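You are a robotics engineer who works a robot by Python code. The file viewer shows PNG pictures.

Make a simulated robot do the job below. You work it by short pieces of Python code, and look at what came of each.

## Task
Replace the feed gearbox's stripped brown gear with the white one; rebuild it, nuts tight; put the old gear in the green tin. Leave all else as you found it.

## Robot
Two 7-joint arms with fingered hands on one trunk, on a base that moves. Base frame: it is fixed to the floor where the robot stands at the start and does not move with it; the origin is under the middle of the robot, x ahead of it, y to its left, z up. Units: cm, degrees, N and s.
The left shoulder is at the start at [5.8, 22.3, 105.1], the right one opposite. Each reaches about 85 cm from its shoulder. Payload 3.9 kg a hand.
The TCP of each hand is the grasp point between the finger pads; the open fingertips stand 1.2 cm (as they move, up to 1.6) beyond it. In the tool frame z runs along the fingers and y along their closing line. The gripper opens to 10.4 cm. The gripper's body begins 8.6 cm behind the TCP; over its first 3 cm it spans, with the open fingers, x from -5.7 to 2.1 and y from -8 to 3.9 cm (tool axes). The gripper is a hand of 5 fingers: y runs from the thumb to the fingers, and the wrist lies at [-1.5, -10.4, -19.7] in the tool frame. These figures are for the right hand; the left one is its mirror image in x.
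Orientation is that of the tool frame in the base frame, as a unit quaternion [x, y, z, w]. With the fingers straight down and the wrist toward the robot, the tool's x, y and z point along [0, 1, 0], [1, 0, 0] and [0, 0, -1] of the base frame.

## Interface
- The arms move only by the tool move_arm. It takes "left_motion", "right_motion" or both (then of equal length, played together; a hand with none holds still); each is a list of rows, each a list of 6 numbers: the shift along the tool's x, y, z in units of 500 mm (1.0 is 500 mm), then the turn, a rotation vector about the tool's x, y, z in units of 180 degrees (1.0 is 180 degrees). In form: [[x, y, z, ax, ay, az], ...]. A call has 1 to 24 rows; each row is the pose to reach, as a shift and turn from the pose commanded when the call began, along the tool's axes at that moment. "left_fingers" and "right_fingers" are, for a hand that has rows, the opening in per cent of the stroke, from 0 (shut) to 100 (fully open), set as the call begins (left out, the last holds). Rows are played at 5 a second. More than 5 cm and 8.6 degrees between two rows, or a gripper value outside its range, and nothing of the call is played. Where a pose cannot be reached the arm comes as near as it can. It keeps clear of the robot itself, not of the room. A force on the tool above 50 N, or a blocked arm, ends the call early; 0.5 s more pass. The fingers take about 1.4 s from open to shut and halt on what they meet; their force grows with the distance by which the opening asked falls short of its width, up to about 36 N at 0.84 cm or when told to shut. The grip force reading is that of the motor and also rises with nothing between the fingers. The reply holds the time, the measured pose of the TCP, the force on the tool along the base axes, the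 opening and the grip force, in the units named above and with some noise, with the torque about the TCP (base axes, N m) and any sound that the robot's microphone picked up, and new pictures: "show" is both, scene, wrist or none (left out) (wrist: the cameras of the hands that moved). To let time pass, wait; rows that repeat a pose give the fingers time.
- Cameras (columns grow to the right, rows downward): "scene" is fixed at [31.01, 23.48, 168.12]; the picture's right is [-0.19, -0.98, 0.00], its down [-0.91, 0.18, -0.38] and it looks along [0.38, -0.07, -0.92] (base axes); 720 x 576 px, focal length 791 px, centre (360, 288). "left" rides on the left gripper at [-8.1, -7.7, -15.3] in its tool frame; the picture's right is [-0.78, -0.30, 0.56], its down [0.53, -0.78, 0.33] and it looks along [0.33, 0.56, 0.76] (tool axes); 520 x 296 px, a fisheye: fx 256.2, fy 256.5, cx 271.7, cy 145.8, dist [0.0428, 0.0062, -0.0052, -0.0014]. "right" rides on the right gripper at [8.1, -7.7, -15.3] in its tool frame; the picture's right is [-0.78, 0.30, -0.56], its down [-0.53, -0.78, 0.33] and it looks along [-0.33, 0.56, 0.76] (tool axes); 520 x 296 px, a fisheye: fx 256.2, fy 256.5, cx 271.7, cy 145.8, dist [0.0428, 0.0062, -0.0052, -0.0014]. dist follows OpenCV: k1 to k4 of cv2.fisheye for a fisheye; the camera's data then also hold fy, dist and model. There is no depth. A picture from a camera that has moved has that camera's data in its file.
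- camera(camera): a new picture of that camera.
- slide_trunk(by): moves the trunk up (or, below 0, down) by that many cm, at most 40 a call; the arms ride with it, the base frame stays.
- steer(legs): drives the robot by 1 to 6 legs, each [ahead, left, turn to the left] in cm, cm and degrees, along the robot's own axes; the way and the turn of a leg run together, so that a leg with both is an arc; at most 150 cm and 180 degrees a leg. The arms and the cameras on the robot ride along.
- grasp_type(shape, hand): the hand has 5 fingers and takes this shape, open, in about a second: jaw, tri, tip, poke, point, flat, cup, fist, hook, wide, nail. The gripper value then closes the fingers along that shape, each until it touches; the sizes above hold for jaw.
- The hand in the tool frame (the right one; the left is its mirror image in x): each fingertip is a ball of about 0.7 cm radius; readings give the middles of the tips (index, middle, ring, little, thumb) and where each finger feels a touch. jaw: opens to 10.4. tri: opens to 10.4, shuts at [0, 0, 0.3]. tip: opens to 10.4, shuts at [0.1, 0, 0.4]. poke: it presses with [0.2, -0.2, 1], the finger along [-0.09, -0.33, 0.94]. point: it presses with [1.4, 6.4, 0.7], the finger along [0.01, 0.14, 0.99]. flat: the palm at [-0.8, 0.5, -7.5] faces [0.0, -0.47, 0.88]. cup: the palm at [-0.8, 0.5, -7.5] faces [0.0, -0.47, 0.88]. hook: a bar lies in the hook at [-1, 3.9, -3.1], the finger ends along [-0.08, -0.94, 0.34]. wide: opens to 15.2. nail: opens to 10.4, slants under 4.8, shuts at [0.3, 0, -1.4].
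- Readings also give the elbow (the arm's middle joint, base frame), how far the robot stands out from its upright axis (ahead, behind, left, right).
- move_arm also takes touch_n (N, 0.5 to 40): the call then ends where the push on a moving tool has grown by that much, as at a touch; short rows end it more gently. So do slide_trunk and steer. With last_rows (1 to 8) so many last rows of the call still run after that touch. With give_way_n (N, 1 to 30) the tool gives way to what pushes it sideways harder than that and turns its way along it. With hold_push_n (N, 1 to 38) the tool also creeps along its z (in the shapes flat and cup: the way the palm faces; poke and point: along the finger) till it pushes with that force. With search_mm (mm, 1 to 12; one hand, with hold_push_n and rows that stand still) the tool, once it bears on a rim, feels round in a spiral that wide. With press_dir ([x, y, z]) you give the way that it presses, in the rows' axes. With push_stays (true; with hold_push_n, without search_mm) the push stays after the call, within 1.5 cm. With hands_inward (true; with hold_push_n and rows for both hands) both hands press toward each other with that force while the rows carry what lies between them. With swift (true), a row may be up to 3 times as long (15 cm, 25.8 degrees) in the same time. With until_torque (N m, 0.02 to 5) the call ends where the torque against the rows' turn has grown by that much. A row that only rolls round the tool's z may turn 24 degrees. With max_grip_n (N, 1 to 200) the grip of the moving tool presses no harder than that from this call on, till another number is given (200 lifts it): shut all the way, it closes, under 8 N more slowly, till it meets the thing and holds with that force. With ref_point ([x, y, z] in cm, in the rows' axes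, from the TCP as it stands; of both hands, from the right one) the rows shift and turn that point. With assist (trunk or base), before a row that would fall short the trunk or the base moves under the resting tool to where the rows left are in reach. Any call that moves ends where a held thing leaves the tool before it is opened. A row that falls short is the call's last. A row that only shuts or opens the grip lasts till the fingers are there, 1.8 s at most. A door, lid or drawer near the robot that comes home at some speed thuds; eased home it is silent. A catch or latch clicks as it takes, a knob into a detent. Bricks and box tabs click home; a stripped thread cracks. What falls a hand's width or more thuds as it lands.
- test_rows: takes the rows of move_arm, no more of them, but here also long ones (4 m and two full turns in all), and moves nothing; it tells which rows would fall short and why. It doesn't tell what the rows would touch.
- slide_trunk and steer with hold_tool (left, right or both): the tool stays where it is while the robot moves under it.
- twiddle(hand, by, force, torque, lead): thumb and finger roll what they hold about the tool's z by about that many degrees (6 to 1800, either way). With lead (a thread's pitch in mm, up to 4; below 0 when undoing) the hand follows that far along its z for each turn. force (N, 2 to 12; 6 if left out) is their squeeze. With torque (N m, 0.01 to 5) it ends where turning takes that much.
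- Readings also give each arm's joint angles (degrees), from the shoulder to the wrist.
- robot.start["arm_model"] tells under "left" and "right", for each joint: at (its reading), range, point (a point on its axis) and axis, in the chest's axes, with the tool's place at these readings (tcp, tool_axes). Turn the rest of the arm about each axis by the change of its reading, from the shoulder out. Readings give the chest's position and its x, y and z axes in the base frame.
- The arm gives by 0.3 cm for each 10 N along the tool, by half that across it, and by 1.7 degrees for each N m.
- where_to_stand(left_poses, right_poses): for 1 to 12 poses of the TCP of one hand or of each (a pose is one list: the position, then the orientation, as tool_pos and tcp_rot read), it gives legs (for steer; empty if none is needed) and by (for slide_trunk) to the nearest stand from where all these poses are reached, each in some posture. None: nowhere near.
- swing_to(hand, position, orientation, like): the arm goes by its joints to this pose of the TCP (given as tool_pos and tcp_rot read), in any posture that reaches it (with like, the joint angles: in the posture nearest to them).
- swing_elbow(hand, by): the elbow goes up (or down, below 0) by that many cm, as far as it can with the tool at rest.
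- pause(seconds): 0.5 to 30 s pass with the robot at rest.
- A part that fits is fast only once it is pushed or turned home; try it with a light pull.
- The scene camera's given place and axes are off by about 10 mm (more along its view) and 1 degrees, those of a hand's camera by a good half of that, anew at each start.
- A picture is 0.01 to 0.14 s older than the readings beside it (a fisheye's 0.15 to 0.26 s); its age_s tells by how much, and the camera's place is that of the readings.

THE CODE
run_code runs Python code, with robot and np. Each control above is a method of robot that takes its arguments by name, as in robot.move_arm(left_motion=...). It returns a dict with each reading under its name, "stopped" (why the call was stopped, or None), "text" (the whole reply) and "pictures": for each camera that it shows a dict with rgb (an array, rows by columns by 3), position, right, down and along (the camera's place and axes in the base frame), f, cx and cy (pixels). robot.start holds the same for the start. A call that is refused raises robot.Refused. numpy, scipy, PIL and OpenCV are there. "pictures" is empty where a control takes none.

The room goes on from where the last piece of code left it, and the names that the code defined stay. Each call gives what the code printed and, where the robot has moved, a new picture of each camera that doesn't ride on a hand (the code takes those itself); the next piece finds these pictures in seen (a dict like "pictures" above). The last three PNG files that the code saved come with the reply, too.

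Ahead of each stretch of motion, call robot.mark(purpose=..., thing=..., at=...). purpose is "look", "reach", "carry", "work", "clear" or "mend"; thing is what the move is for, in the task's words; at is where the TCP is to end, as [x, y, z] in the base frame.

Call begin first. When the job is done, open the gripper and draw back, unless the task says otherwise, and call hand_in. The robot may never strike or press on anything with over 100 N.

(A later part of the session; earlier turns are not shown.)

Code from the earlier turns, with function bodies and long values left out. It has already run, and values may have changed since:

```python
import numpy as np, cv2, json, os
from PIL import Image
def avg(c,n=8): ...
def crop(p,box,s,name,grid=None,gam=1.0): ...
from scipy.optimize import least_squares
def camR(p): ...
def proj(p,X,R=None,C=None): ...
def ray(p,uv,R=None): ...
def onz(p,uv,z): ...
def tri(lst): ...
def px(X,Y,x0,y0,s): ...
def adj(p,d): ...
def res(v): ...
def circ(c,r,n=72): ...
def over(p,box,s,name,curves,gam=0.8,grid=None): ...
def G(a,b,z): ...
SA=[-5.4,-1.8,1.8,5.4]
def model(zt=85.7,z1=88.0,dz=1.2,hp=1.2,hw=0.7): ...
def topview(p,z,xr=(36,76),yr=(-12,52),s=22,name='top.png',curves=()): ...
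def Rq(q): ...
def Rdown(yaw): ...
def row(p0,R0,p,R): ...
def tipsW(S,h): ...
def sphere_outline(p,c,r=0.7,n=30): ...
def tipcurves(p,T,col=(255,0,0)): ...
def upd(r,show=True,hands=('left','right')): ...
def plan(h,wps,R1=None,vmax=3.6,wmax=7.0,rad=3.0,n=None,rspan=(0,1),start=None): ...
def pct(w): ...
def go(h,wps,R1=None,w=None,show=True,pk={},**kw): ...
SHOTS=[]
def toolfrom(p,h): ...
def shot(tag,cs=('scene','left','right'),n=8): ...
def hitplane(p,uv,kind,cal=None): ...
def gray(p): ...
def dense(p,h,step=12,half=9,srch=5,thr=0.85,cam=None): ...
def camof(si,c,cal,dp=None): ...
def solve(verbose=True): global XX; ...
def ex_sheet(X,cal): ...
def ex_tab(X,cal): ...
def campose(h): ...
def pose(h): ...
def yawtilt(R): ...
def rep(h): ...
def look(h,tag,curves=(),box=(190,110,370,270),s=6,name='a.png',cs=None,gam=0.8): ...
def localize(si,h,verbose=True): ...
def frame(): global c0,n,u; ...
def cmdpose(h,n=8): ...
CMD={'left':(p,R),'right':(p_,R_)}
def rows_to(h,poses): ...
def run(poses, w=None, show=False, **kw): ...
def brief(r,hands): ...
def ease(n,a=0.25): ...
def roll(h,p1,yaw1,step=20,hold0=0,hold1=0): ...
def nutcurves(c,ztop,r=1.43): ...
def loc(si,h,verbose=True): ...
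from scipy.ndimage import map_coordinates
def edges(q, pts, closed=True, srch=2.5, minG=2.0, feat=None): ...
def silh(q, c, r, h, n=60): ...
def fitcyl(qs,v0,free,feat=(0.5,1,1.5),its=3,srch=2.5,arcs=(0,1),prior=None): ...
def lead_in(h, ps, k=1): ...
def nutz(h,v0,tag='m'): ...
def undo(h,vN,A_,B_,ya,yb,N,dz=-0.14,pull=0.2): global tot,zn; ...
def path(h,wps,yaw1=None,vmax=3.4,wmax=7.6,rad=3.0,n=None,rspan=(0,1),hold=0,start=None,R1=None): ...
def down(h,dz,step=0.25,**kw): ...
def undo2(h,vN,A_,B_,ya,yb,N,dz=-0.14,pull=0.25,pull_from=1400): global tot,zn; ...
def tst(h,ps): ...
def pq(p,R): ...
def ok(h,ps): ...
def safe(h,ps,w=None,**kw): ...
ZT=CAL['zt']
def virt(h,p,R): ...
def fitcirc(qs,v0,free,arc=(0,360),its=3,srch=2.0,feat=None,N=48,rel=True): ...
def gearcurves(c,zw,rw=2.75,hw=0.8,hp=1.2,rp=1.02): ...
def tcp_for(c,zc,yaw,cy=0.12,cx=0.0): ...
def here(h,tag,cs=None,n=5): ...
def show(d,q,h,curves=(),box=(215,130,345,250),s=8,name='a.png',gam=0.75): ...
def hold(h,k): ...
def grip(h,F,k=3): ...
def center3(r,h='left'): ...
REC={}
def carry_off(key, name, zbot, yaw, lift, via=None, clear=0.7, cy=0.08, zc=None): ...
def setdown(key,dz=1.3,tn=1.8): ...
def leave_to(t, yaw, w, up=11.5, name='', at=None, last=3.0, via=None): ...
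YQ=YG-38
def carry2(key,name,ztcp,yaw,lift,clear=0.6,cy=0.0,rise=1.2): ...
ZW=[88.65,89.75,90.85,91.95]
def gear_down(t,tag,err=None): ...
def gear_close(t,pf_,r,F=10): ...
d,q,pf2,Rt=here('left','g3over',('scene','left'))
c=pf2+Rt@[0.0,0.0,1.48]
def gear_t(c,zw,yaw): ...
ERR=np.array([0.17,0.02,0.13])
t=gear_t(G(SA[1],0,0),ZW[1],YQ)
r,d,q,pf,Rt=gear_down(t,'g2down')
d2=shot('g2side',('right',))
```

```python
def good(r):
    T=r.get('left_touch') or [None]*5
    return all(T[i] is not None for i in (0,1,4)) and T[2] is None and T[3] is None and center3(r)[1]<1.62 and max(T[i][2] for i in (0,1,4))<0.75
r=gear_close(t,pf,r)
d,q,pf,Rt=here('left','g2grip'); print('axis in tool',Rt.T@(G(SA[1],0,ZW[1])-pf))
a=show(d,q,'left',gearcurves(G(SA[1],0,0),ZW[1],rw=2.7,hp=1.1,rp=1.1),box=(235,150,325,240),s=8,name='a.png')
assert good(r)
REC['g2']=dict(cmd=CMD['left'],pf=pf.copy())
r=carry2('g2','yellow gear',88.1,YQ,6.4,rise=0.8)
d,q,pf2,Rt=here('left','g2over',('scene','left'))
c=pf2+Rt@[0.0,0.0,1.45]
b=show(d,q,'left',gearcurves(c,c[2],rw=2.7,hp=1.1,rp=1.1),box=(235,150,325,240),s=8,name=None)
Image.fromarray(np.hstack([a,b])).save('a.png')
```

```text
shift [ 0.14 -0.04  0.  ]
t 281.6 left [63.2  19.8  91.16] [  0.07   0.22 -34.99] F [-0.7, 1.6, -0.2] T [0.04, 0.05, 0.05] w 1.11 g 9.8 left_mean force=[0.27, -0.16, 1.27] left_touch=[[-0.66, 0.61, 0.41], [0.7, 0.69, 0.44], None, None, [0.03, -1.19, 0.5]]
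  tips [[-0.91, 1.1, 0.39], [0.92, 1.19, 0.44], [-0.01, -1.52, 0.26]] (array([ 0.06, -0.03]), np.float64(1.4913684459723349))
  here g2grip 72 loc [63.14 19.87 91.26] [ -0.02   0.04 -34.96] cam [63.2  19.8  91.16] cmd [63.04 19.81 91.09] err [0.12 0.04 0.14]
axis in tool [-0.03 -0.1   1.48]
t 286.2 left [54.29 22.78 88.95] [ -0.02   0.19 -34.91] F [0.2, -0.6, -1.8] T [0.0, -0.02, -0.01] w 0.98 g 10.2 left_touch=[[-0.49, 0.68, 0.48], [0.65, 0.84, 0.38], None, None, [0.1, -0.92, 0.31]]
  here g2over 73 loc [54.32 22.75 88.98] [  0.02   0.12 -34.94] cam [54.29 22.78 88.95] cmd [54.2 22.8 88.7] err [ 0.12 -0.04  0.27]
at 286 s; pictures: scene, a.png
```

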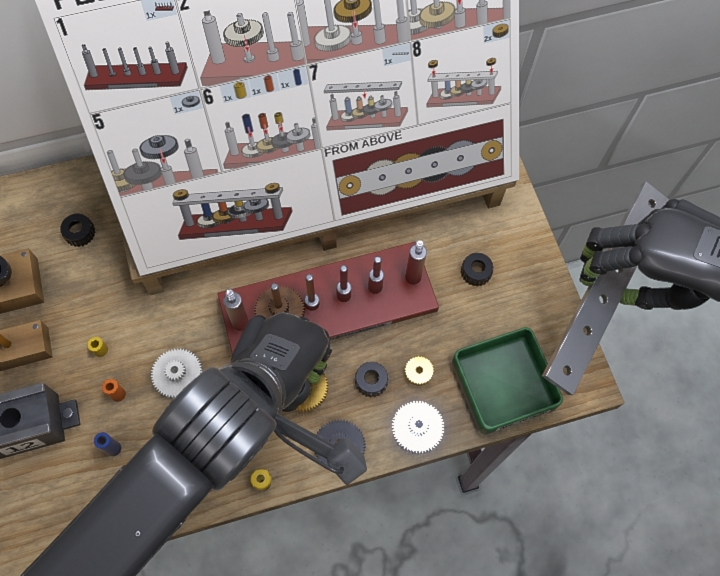

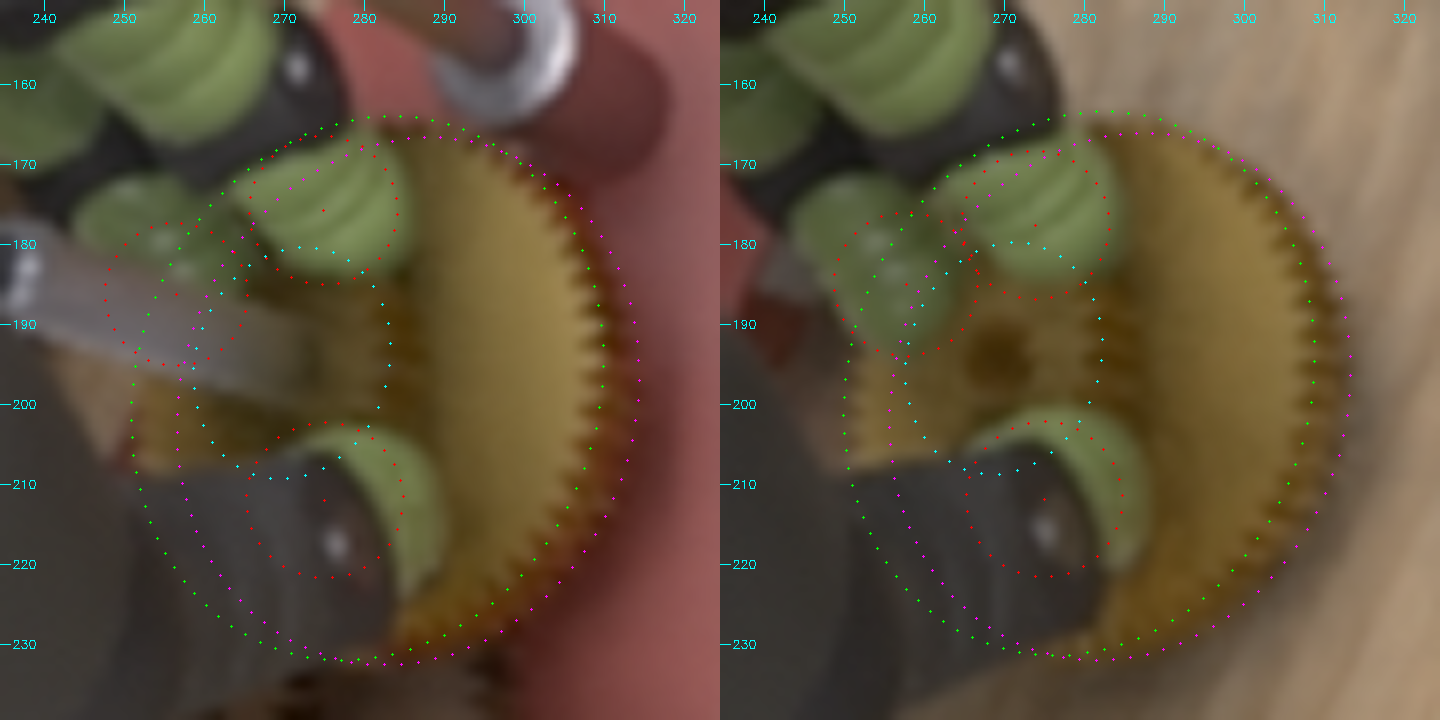

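```python
r=setdown('g2',dz=1.4); assert r['stopped']
ERR=np.array([0.12,0.03,0.11])
t=gear_t(G(SA[0],0,0),ZW[0],YQ)
r=leave_to(t-ERR,YQ,3.0,up=10.5,name='brown gear',last=5.8)
r=safe('left',path('left',[t-ERR],vmax=0.75,hold=2),touch_n=3.5)
d,q,pf,Rt=here('left','g1down',('left','right')); print('off',pf-t)
show(d,q,'left',gearcurves(G(SA[0],0,0),ZW[0],rw=2.7,hp=1.1,rp=1.1),box=(170,120,330,290),s=6,gam=0.65)
crop(d['right'],(140,0,270,110),9,'b.png',20,0.65)
```

```text
t 287.9 left [54.21 22.74 88.19] [ -0.03   0.25 -34.93] F [0.6, -0.2, -0.3] T [0.01, 0.02, 0.01] w 1.02 g 9.7 left_touch=[[-0.5, 0.62, 0.39], [0.68, 0.78, 0.39], None, None, [0.2, -1.0, 0.31]]
    ["stopped in row 6 (left hand): the force on the tool changed by as much as was asked; the commanded pose now lies on the row's line, as far along as the tool got"]
  here g2_set 74 loc [54.24 22.73 88.19] [  0.03   0.14 -34.94] cam [54.21 22.74 88.19] cmd [54.15 22.79 88.13] err [ 0.08 -0.06  0.06]
t 291.4 left [62.91 23.45 96.02] [  0.02   0.2  -34.87] F [-0.4, 0.4, -0.2] T [0.04, -0.01, -0.01] w 2.85 g 0.0
t 294.7 left [62.82 23.43 90.11] [  0.01   0.21 -35.02] F [-0.5, -0.5, 0.4] T [0.02, -0.03, 0.0] w 2.85 g 0.1 left_mean force=[0.1, 0.27, -0.03] left_touch=[None, [1.23, 1.96, 1.19], None, None, None]
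  here g1down 75 loc [62.8  23.38 90.1 ] [  0.01   0.13 -34.93] cam [62.82 23.43 90.11] cmd [62.74 23.43 90.01] err [ 0.07 -0.04  0.09]
off [-0.05 -0.07 -0.02]
at 295 s; pictures: scene, a.png, b.png
```

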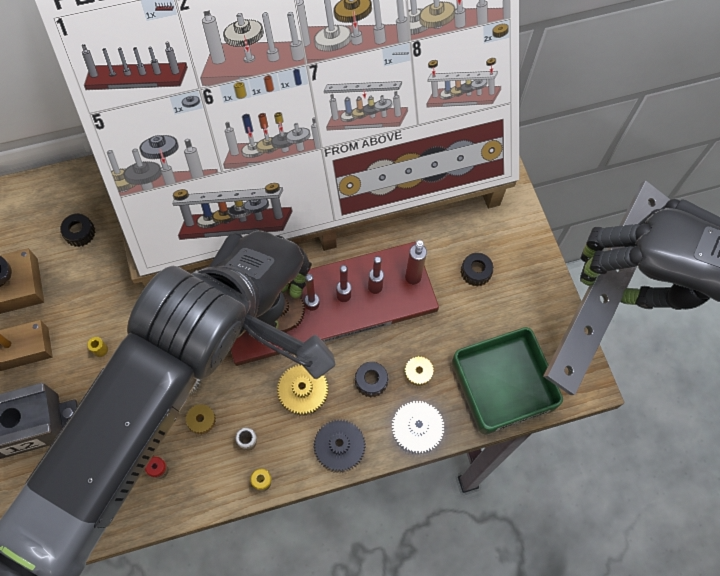

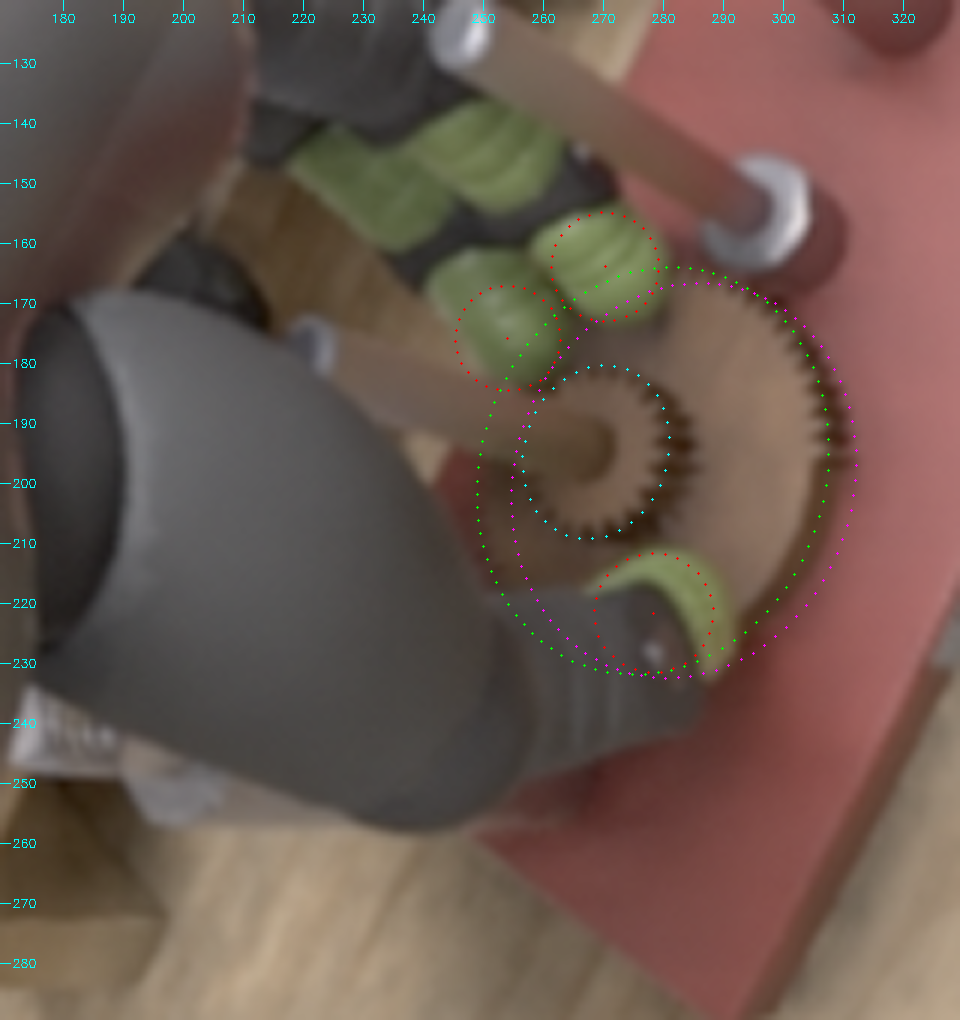

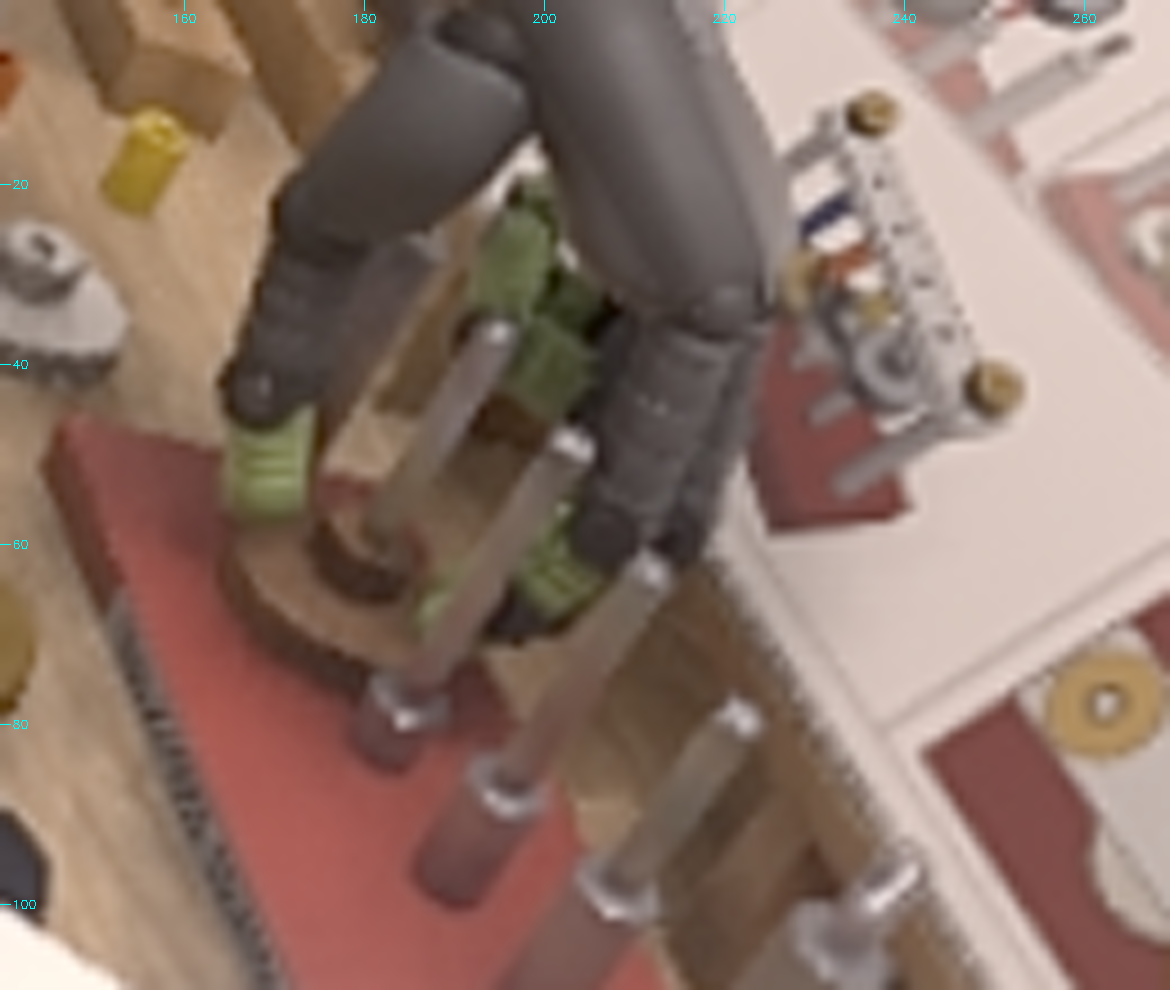

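```python
p,R=CMD['left']; sh=np.array([0.03,0.04,0.06])
r=run({'left':[(p+sh,R),(p+sh+[0,0,0.001],R),(p+sh,R)]},{'left':0},max_grip_n=10); print([r['left_fingertips'][i] for i in (0,1,4)],center3(r))
d,q,pf,Rt=here('left','g1grip'); print('axis in tool',Rt.T@(G(SA[0],0,ZW[0])-pf))
a=show(d,q,'left',gearcurves(G(SA[0],0,0),ZW[0],rw=2.7,hp=1.1,rp=1.1),box=(235,150,325,240),s=8,name='a.png')
assert good(r)
REC['g1']=dict(cmd=CMD['left'],pf=pf.copy())
r=carry2('g1','brown gear',88.05,YQ,7.6,rise=0.8)
d,q,pf2,Rt=here('left','g1over',('scene','left','right'))
c=pf2+Rt@[0.0,0.0,1.45]
b=show(d,q,'left',gearcurves(c,c[2],rw=2.7,hp=1.1,rp=1.1),box=(235,150,325,240),s=8,name=None)
Image.fromarray(np.hstack([a,b])).save('a.png'); crop(d['scene'],(200,225,460,375),6,'b.png',20,0.8)
```

```text
t 296.0 left [62.88 23.37 90.06] [  0.04   0.22 -35.05] F [1.2, -2.6, 0.1] T [0.0, -0.03, 0.02] w 1.31 g 10.1 left_mean force=[1.47, -1.4, 0.25] left_touch=[[-0.6, 0.42, 0.3], [0.66, 0.63, 0.38], None, None, [0.09, -1.09, 0.24]]
[[-0.83, 0.99, 0.4], [0.88, 1.1, 0.36], [-0.12, -1.54, 0.17]] (array([ 0.1 , -0.11]), np.float64(1.4430326953618047))
  here g1grip 76 loc [62.97 23.32 90.16] [  0.02   0.11 -34.96] cam [62.88 23.37 90.06] cmd [62.77 23.47 90.07] err [ 0.18 -0.13  0.06]
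axis in tool [ 0.05 -0.16  1.48]
t 301.0 left [46.3  34.23 88.73] [ -0.06   0.24 -34.98] F [-0.5, 0.5, 0.4] T [0.01, 0.01, 0.01] w 1.06 g 9.8 left_touch=[[-0.61, 0.3, 0.34], [0.68, 0.48, 0.43], None, None, [0.12, -1.24, 0.32]]
  here g1over 77 loc [46.27 34.19 88.81] [  0.01   0.15 -34.91] cam [46.3  34.23 88.73] cmd [46.2  34.2  88.65] err [ 0.08 -0.    0.13]
at 301 s; pictures: scene, a.png, b.png
```

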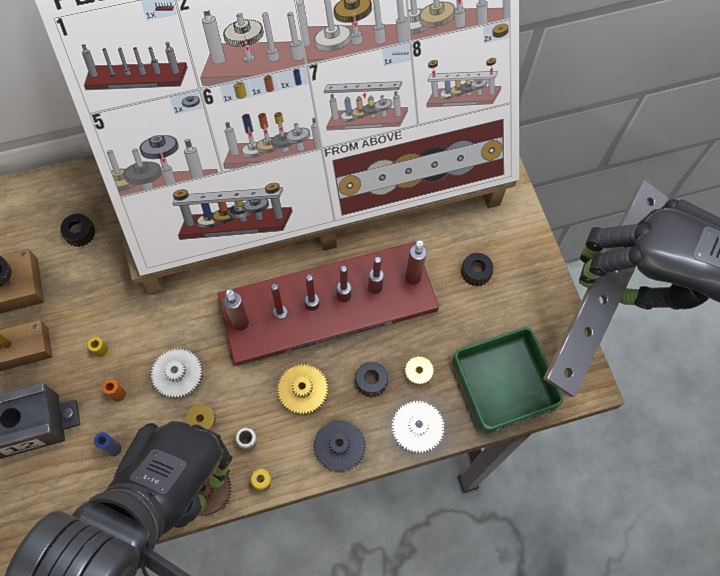

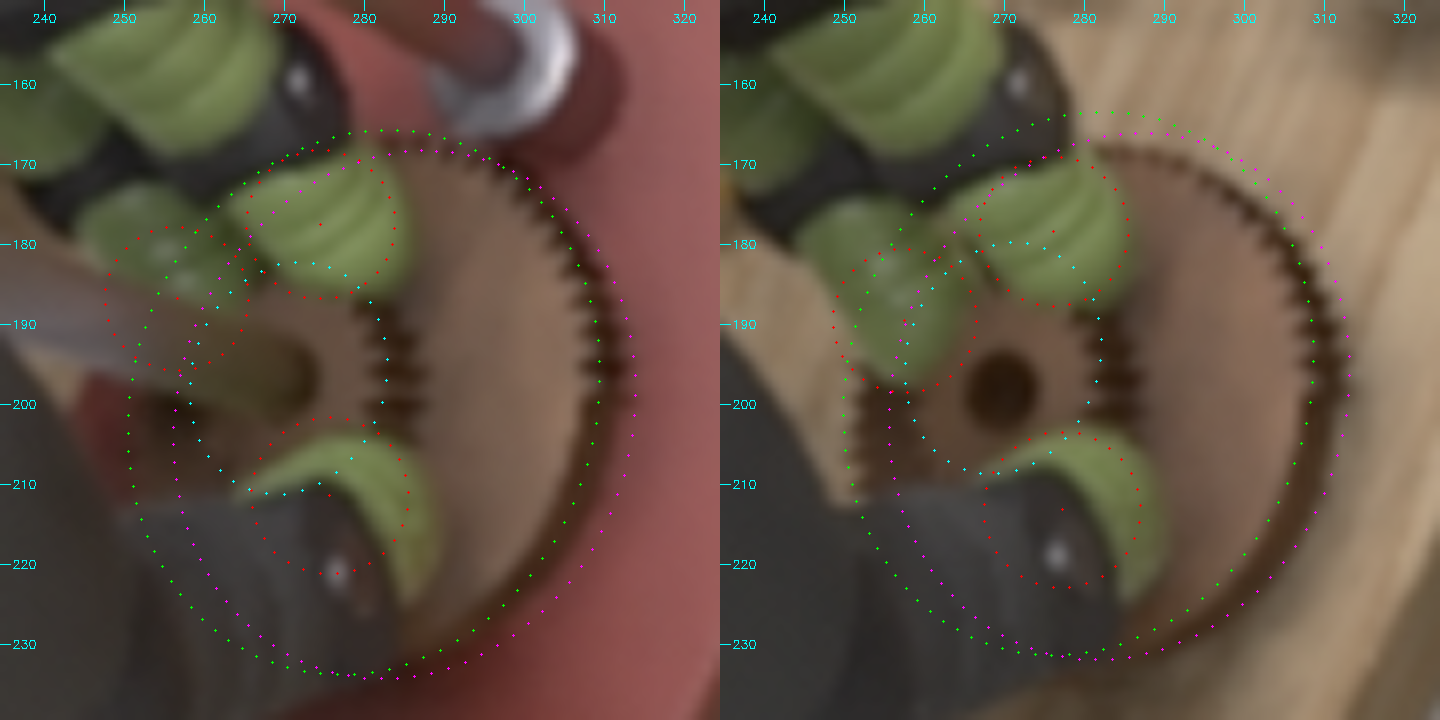

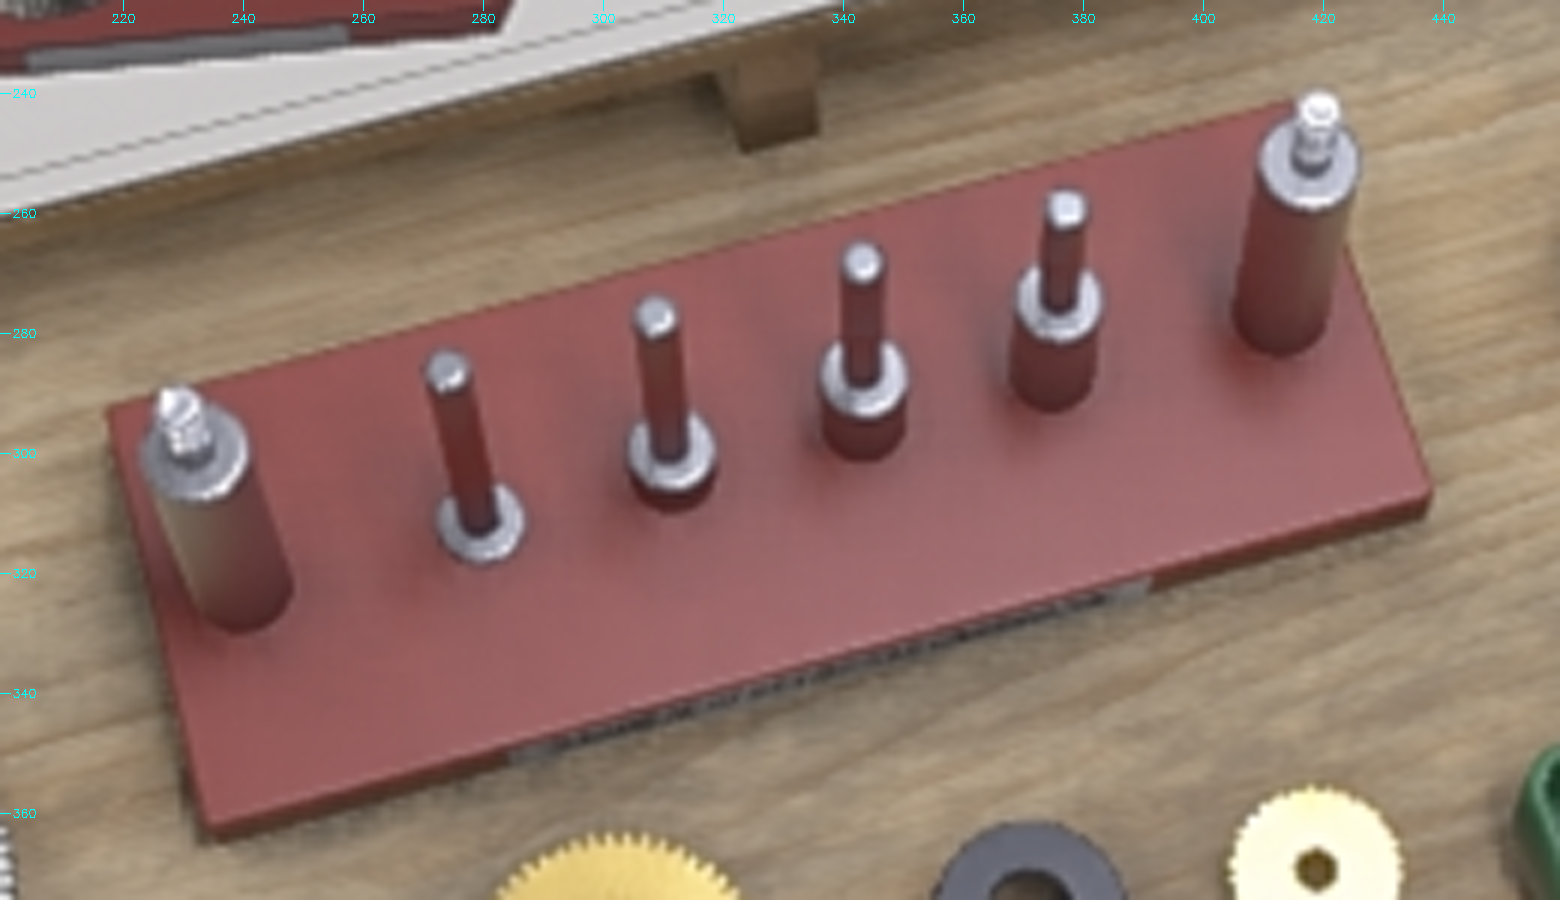

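```python
iBare=len(SHOTS)-1
r=setdown('g1',dz=1.3); assert r['stopped']
ZWT=86.72
WG=np.array([58.81,35.5,0])
t=gear_t(WG,ZWT,YQ)
r=leave_to(t-ERR,YQ,3.1,up=6,name='white gear',last=2.5)
r,d,q,pf,Rt=gear_down(t,'wdown')
v=fitcirc([q],[*WG[:2],ZWT+1.15,0.38],[0,1,3],N=24); print(v)
show(d,q,'left',gearcurves(WG,ZWT,rw=2.7,hp=1.15,rp=1.1)+[circ(v[0][:3],v[0][3],20)],box=(225,150,330,240),s=10,gam=1.2)
```

```text
t 302.7 left [46.39 34.26 88.01] [ -0.05   0.23 -34.97] F [0.5, 0.1, 1.0] T [0.02, 0.04, -0.03] w 1.09 g 9.8 left_touch=[[-0.49, 0.31, 0.42], [0.84, 0.51, 0.38], None, None, [0.19, -1.25, 0.2]]
    ["stopped in row 6 (left hand): the force on the tool changed by as much as was asked; the commanded pose now lies on the row's line, as far along as the tool got"]
  here g1_set 78 loc [46.39 34.27 88.19] [ -0.02   0.1  -34.94] cam [46.39 34.26 88.01] cmd [46.21 34.22 88.11] err [0.18 0.05 0.02]
t 305.9 left [58.7  35.56 90.55] [ -0.04   0.35 -34.99] F [0.4, -0.5, -0.8] T [-0.03, 0.01, 0.01] w 3.11 g 0.0
t 307.0 left [58.92 35.53 88.13] [  0.02   0.09 -34.85] F [1.1, 0.0, 0.9] T [0.0, 0.0, 0.0] w 3.12 g 0.1 left_mean force=[-0.07, 0.09, 0.76] left_touch=[None, [1.31, 2.04, 1.16], None, None, None]
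  here wdown 79 loc [58.9  35.53 88.2 ] [ -0.03   0.11 -34.94] cam [58.92 35.53 88.13] cmd [58.71 35.46 88.08] err [0.2  0.07 0.1 ]
  off [ 0.08  0.04 -0.01]
(array([58.83, 35.5 , 87.87,  0.38]), 24, np.float64(0.05))
at 307 s; pictures: scene, a.png
```

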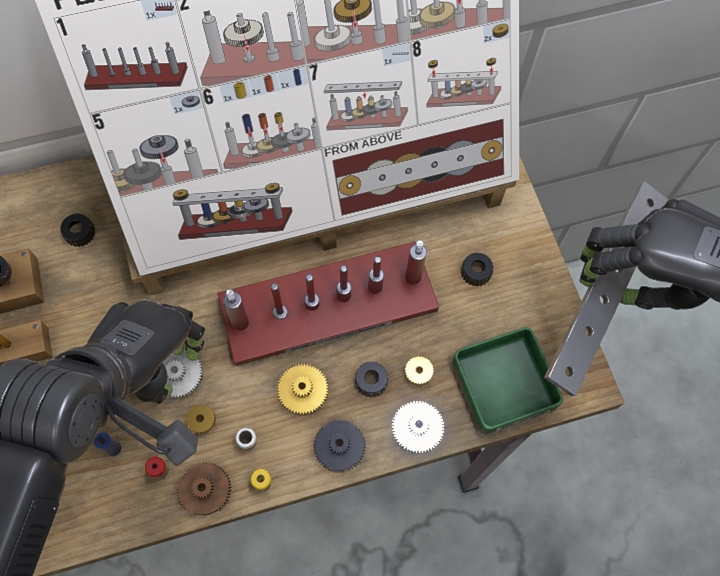

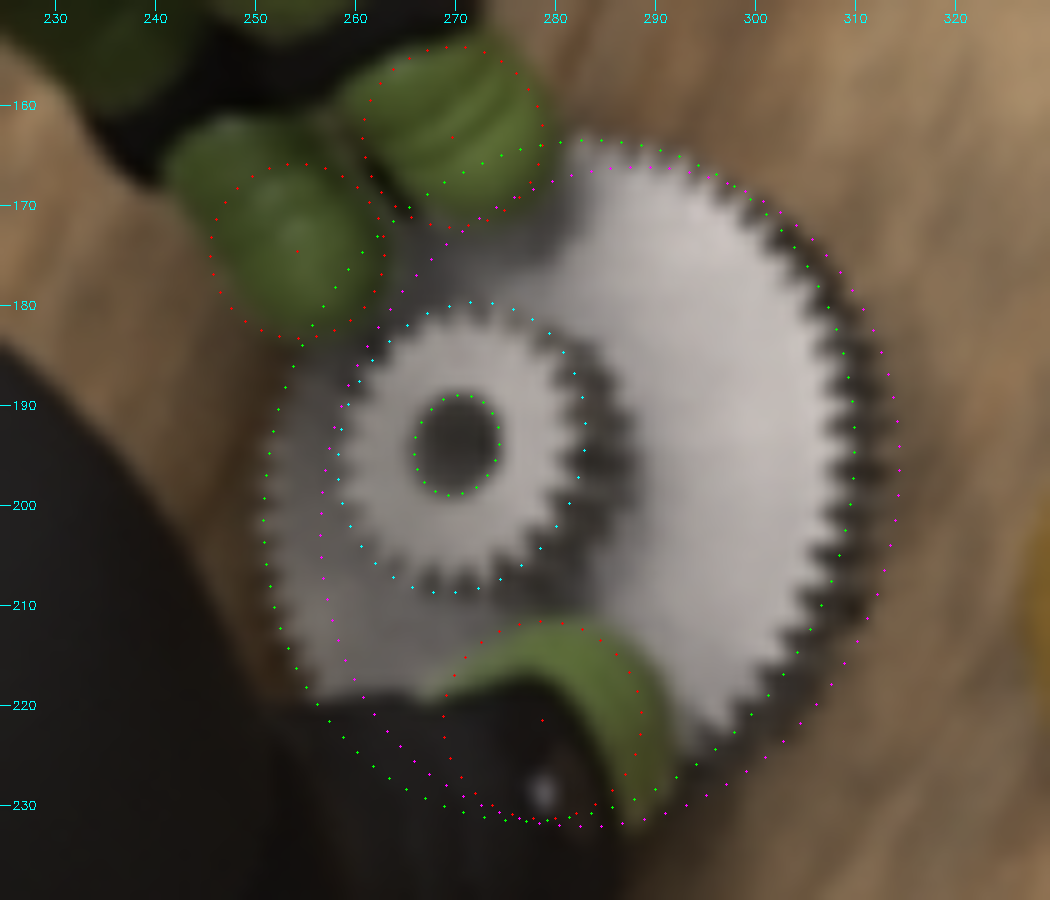

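```python
def toolcam(d,h='left'):
    # the camera expressed in a frame that is the tool's, turned to point down like the base frame at yaw 0
    q=virt(h,np.zeros(3),Rdown(0)); q['rgb']=d[h]['rgb']; return q
def bore(d,ztool,r0=0.38,c0=(0,0),free=(0,1),srch=3.0,feat=None):
    # bore centre in tool coordinates, for the top face at tool z = ztool
    q=toolcam(d); best=None
    for dx in (-0.2,0,0.2):
        for dy in (-0.25,0,0.25):
            try: v,n_,m_=fitcirc([q],[c0[1]+dy,c0[0]+dx,-ztool,r0],list(free),N=28,srch=srch,feat=feat)
            except Exception: continue
            a=np.linspace(0,2*np.pi,28); o=np.c_[np.cos(a),np.sin(a),0*a]; e=edges(q,v[:3]+o*v[3],srch=0.9,feat=feat); sc=sum(min(x[3],12) for x in e)
            if best is None or sc>best[0]: best=(sc,v,n_,m_)
    v=best[1]; return np.array([v[1],v[0],ztool]),v,best[2],best[3]
p,R=CMD['left']; sh=np.array([-0.06,-0.03,0.07])
r=run({'left':[(p+sh,R),(p+sh+[0,0,0.001],R),(p+sh,R)]},{'left':0},max_grip_n=10); print([r['left_fingertips'][i] for i in (0,1,4)],center3(r))
d,q,pf,Rt=here('left','wgrip'); ZP=ZWT+1.15
b,v,n_,m_=bore(d,pf[2]-ZP); print('bore in tool',b,n_,m_)
qt=toolcam(d); over(qt,(225,150,330,240),10,'a.png',gearcurves(v,v[2]-1.15,rw=2.7,hp=1.15,rp=1.1)+[circ(v[:3],v[3],20)],1.1)
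```

```text
t 308.7 left [58.82 35.51 88.3 ] [  0.07   0.24 -34.86] F [0.4, -0.5, 0.4] T [0.02, -0.02, 0.0] w 1.09 g 7.6 left_mean force=[-0.13, -0.15, 0.44] left_touch=[[-0.46, 0.57, 0.41], [0.51, 0.7, 0.38], None, None, [-0.11, -0.97, 0.34]]
[[-0.95, 0.89, 0.44], [0.81, 0.99, 0.38], [-0.06, -1.57, 0.28]] (array([-0.01, -0.16]), np.float64(1.4109671251360607))
  here wgrip 80 loc [58.78 35.53 88.28] [ -0.01   0.1  -34.95] cam [58.82 35.51 88.3 ] cmd [58.65 35.43 88.15] err [0.14 0.1  0.14]
bore in tool [ 0.01 -0.11  0.42] 28 0.05
at 309 s; pictures: scene, a.png
```

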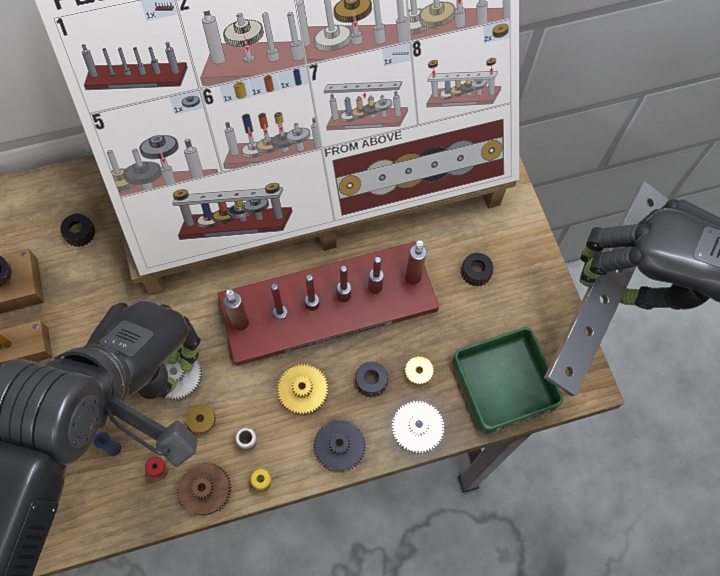

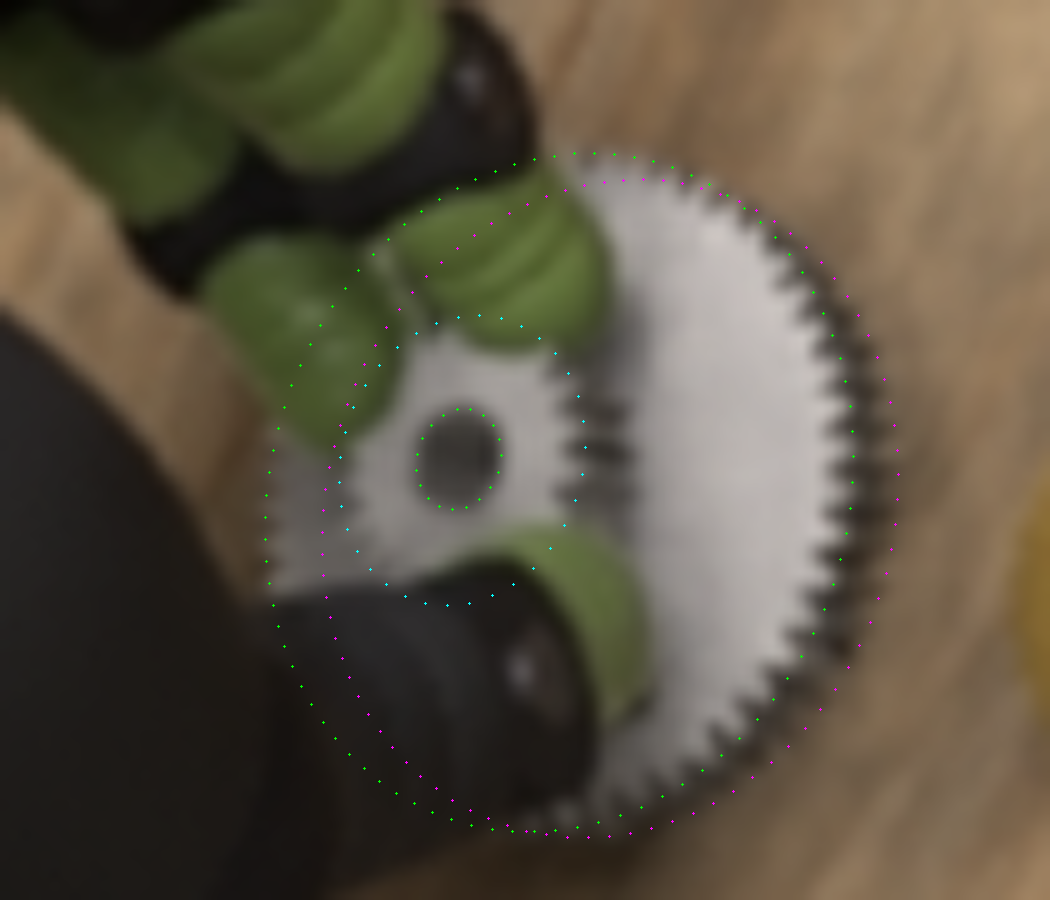

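```python
ZTIP=94.9
def over_shaft(name,i,b,zb,yaw,ztr=100.3,gap=0.55,via=None,err=None):
    # b: bore (tool x,y) ; zb: tool z of the part's underside
    h='left'; p,R=CMD[h]; tg=G(SA[i],0,ZTIP+zb+gap)-Rdown(yaw)@[b[0],b[1],0]
    robot.mark(purpose='carry',thing=name,at=[float(x) for x in tg])
    e=ERR if err is None else err
    ps=[(p+[0,0,z],R) for z in (0.3,1.0)]
    wps=[np.array([p[0],p[1],ztr])]+([np.array(via,float)] if via is not None else [])+[np.array([tg[0]-e[0],tg[1]-e[1],ztr]),tg-e]
    rest=path(h,wps,yaw,start=ps[-1],rad=2.5,vmax=2.8,rspan=(0.2,0.85))
    if len(rest)>20: rest=path(h,wps,yaw,start=ps[-1],rad=2.5,n=20,rspan=(0.2,0.85))
    return safe(h,ps+rest+[rest[-1]]*2)
ZTOP=pf[2]-87.93; ZB=pf[2]-ZT; b=bore(d,ZTOP)[0]; print(b,ZB)
r=over_shaft('white gear',0,b,ZB,YQ); print([r['left_fingertips'][i] for i in (0,1,4)],center3(r))
d,q,pf,Rt=here('left','wover',('scene','left','right'),n=8)
b2,v,n_,m_=bore(d,ZTOP); print('bore in tool',b2,n_,m_)
pl,Rl=d['left_loc']; bot=pl+Rl@[b2[0],b2[1],ZB]; print('bore bottom',bot,'shaft',G(SA[0],0,ZTIP),'diff',bot-G(SA[0],0,ZTIP))
cs=gearcurves(bot,bot[2]+0.8,rw=2.7,hp=1.2,rp=1.1)+[(circ(G(a,0,ZTIP),0.3,16),(255,0,0)) for a in SA]
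over(q,(225,120,345,240),8,'a.png',cs,1.0)
qr,_,_=loc(len(SHOTS)-1,'right',False); over(qr,(160,0,240,70),13,'b.png',cs,0.75)
```

```text
[-0.03 -0.14  0.36] 2.357245537482939
t 312.5 left [63.08 23.36 97.71] [  0.13  -0.1  -34.94] F [-0.2, -0.2, 0.3] T [-0.01, -0.01, 0.04] w 1.05 g 10.5 left_mean force=[0.07, 0.19, -0.14] left_touch=[[-0.47, 0.59, 0.42], [0.57, 0.6, 0.34], None, None, [-0.13, -1.04, 0.26]]
[[-0.95, 0.89, 0.44], [0.89, 1.1, 0.41], [0.0, -1.49, 0.34]] (array([ 0.09, -0.07]), np.float64(1.4192944535581495))
  here wover 81 loc [63.01 23.41 97.78] [  0.13  -0.12 -34.93] cam [63.08 23.36 97.71] cmd [62.85 23.39 97.7 ] err [0.18 0.01 0.06]
bore in tool [ 0.04 -0.1   0.36] 28 0.07
bore bottom [62.95 23.5  95.42] shaft [62.84 23.47 94.9 ] diff [0.11 0.03 0.52]
at 313 s; pictures: scene, a.png, b.png
```

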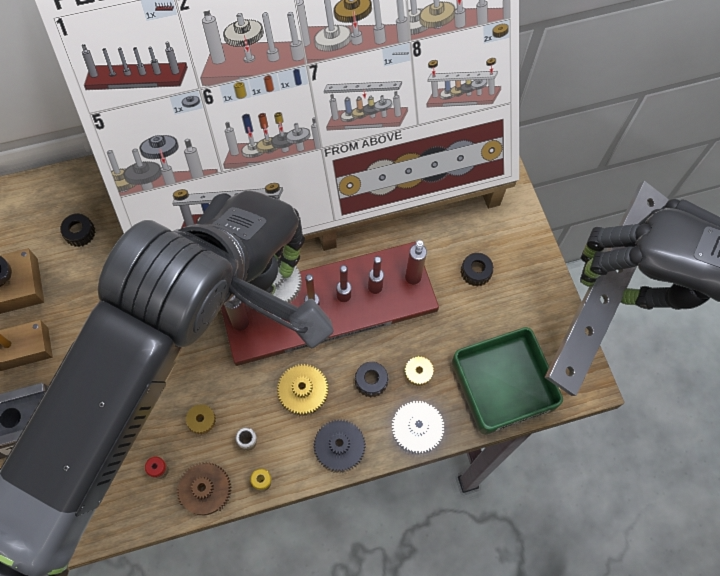

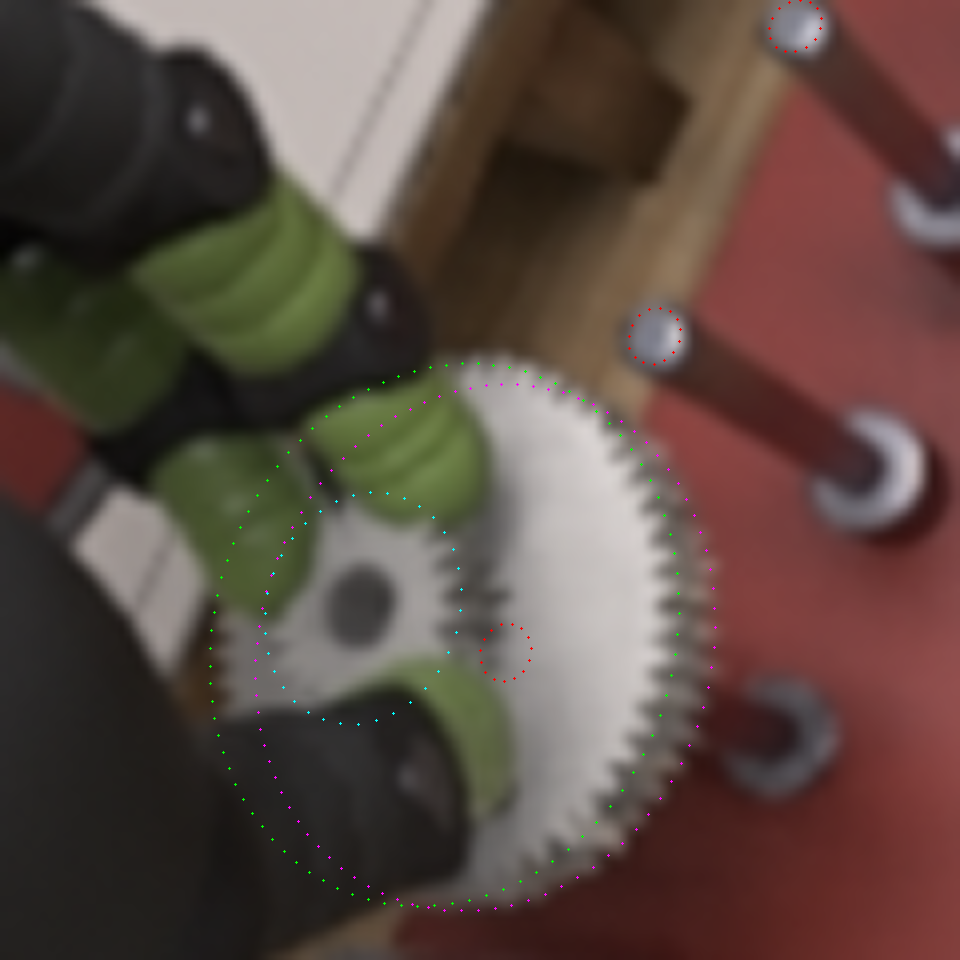

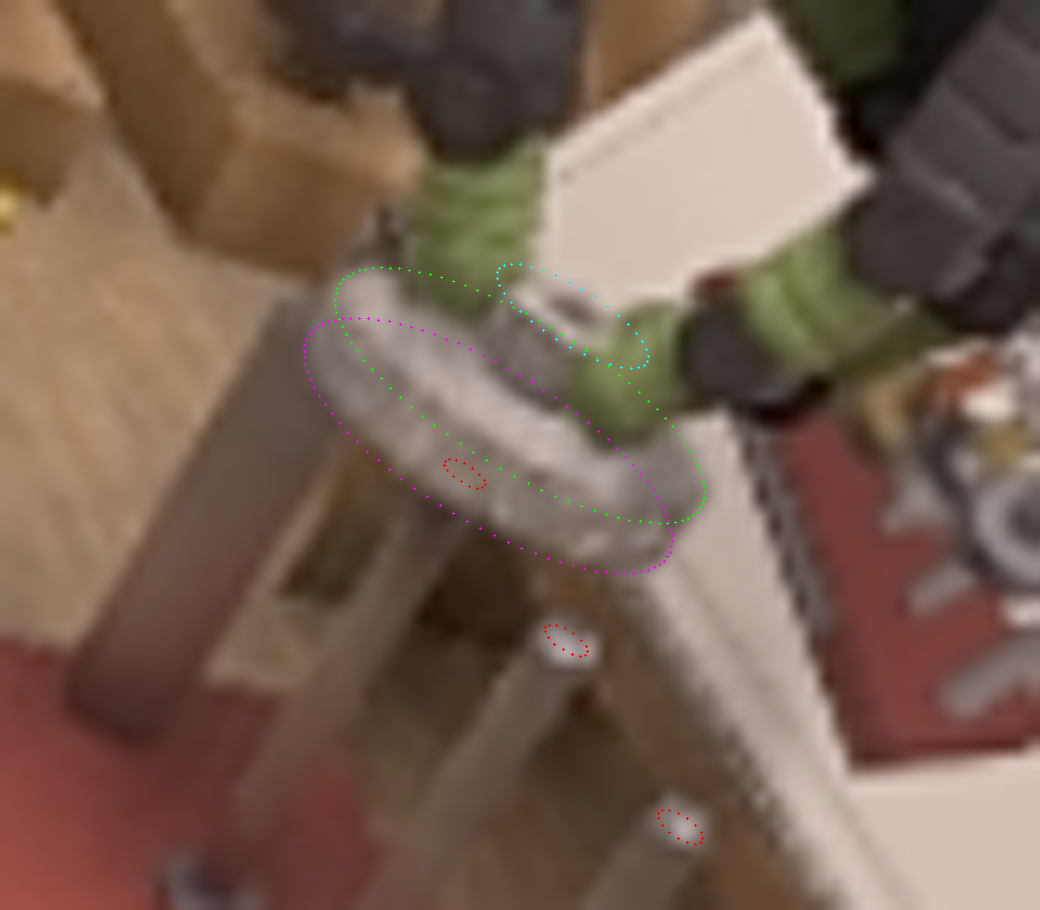

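```python
def polar(d,c,z,rs,angs,h='left'):
    q=toolcam(d,h); A,Rr=np.meshgrid(np.radians(angs),rs,indexing='ij')
    X=np.stack([c[1]+Rr*np.cos(A),c[0]+Rr*np.sin(A),0*A-z],-1); uv=proj(q,X)
    return np.stack([map_coordinates(q['rgb'][...,k],[uv[...,1],uv[...,0]],order=3) for k in range(3)],-1)
def wheel_center(d,c,zw,arcs=((-155,-15),),plot=None):
    # tooth texture: radial position of the tooth band and the face edge, angle in the base-like frame (0 = tool y, 90 = tool x)
    rs=np.arange(2.1,3.15,0.02); out=[]
    for a0,a1 in arcs:
        angs=np.arange(a0,a1,0.5); P=polar(d,c,zw,rs,angs)
        from scipy.ndimage import uniform_filter1d
        Ps=uniform_filter1d(P,28,axis=0); g=np.linalg.norm(Ps[:,4:]-Ps[:,:-4],axis=-1); rr=rs[2:-2]
        for i in range(7,len(angs)-7,14):
            m=(rr>2.25)&(rr<2.85); j=np.where(m)[0][g[i,m].argmax()]; w=np.clip(g[i]-0.6*g[i,j],0,None)*(np.abs(rr-rr[j])<0.15)
            out.append((angs[i],(w*rr).sum()/w.sum()))
    return np.array(out)
dg=SHOTS[[s_['tag'] for s_ in SHOTS].index('wgrip')]
bg=bore(dg,ZTOP)[0]
o1=wheel_center(dg,bg,ZTOP+1.2,((-175,-10),(100,150))); o2=wheel_center(d,bg,ZTOP+1.2,((-175,-10),(100,150)))
print(np.c_[o1,o2[:,1],o2[:,1]-o1[:,1]].T)
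A=np.c_[np.sin(np.radians(o1[:,0])),np.cos(np.radians(o1[:,0]))]
sft=least_squares(lambda s:(A@s-(o2[:,1]-o1[:,1]))/0.02,[0,0],loss='cauchy').x; print('wheel shift',sft,'top shift',(b2-bg)[:2])
a=crop(dg['left'],(235,150,325,240),8,None,10,1.0); b_=crop(d['left'],(235,150,325,240),8,None,10,1.0); Image.fromarray(np.hstack([a,b_])).save('a.png')
```

```text
[[-171.5  -164.5  -157.5  -150.5  -143.5  -136.5  -129.5  -122.5  -115.5  -108.5  -101.5   -94.5   -87.5   -80.5   -73.5   -66.5   -59.5   -52.5   -45.5   -38.5
   -31.5   -24.5   -17.5   103.5   110.5   117.5   124.5   131.5   138.5   145.5 ]
 [   2.57    2.62    2.6     2.57    2.56    2.58    2.59    2.57    2.57    2.59    2.59    2.58    2.58    2.6     2.6     2.59    2.56    2.56    2.59    2.61
     2.27    2.37    2.58    2.75    2.82    2.22    2.35    2.31    2.89    2.71]
 [   2.57    2.92    2.55    2.53    2.51    2.49    2.48    2.49    2.46    2.45    2.47    2.48    2.51    2.52    2.59    2.61    2.62    2.7     2.75    2.76
     2.75    2.74    2.6     2.81    2.85    2.29    2.65    2.68    2.91    2.76]
 [   0.      0.3    -0.05   -0.04   -0.06   -0.09   -0.11   -0.09   -0.11   -0.14   -0.12   -0.1    -0.07   -0.08   -0.01    0.02    0.06    0.14    0.16    0.15
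     0.48    0.37    0.02    0.06    0.03    0.06    0.3     0.37    0.02    0.05]]
wheel shift [0.08 0.04] top shift [0.06 0.03]
at 313 s; pictures: a.png
```

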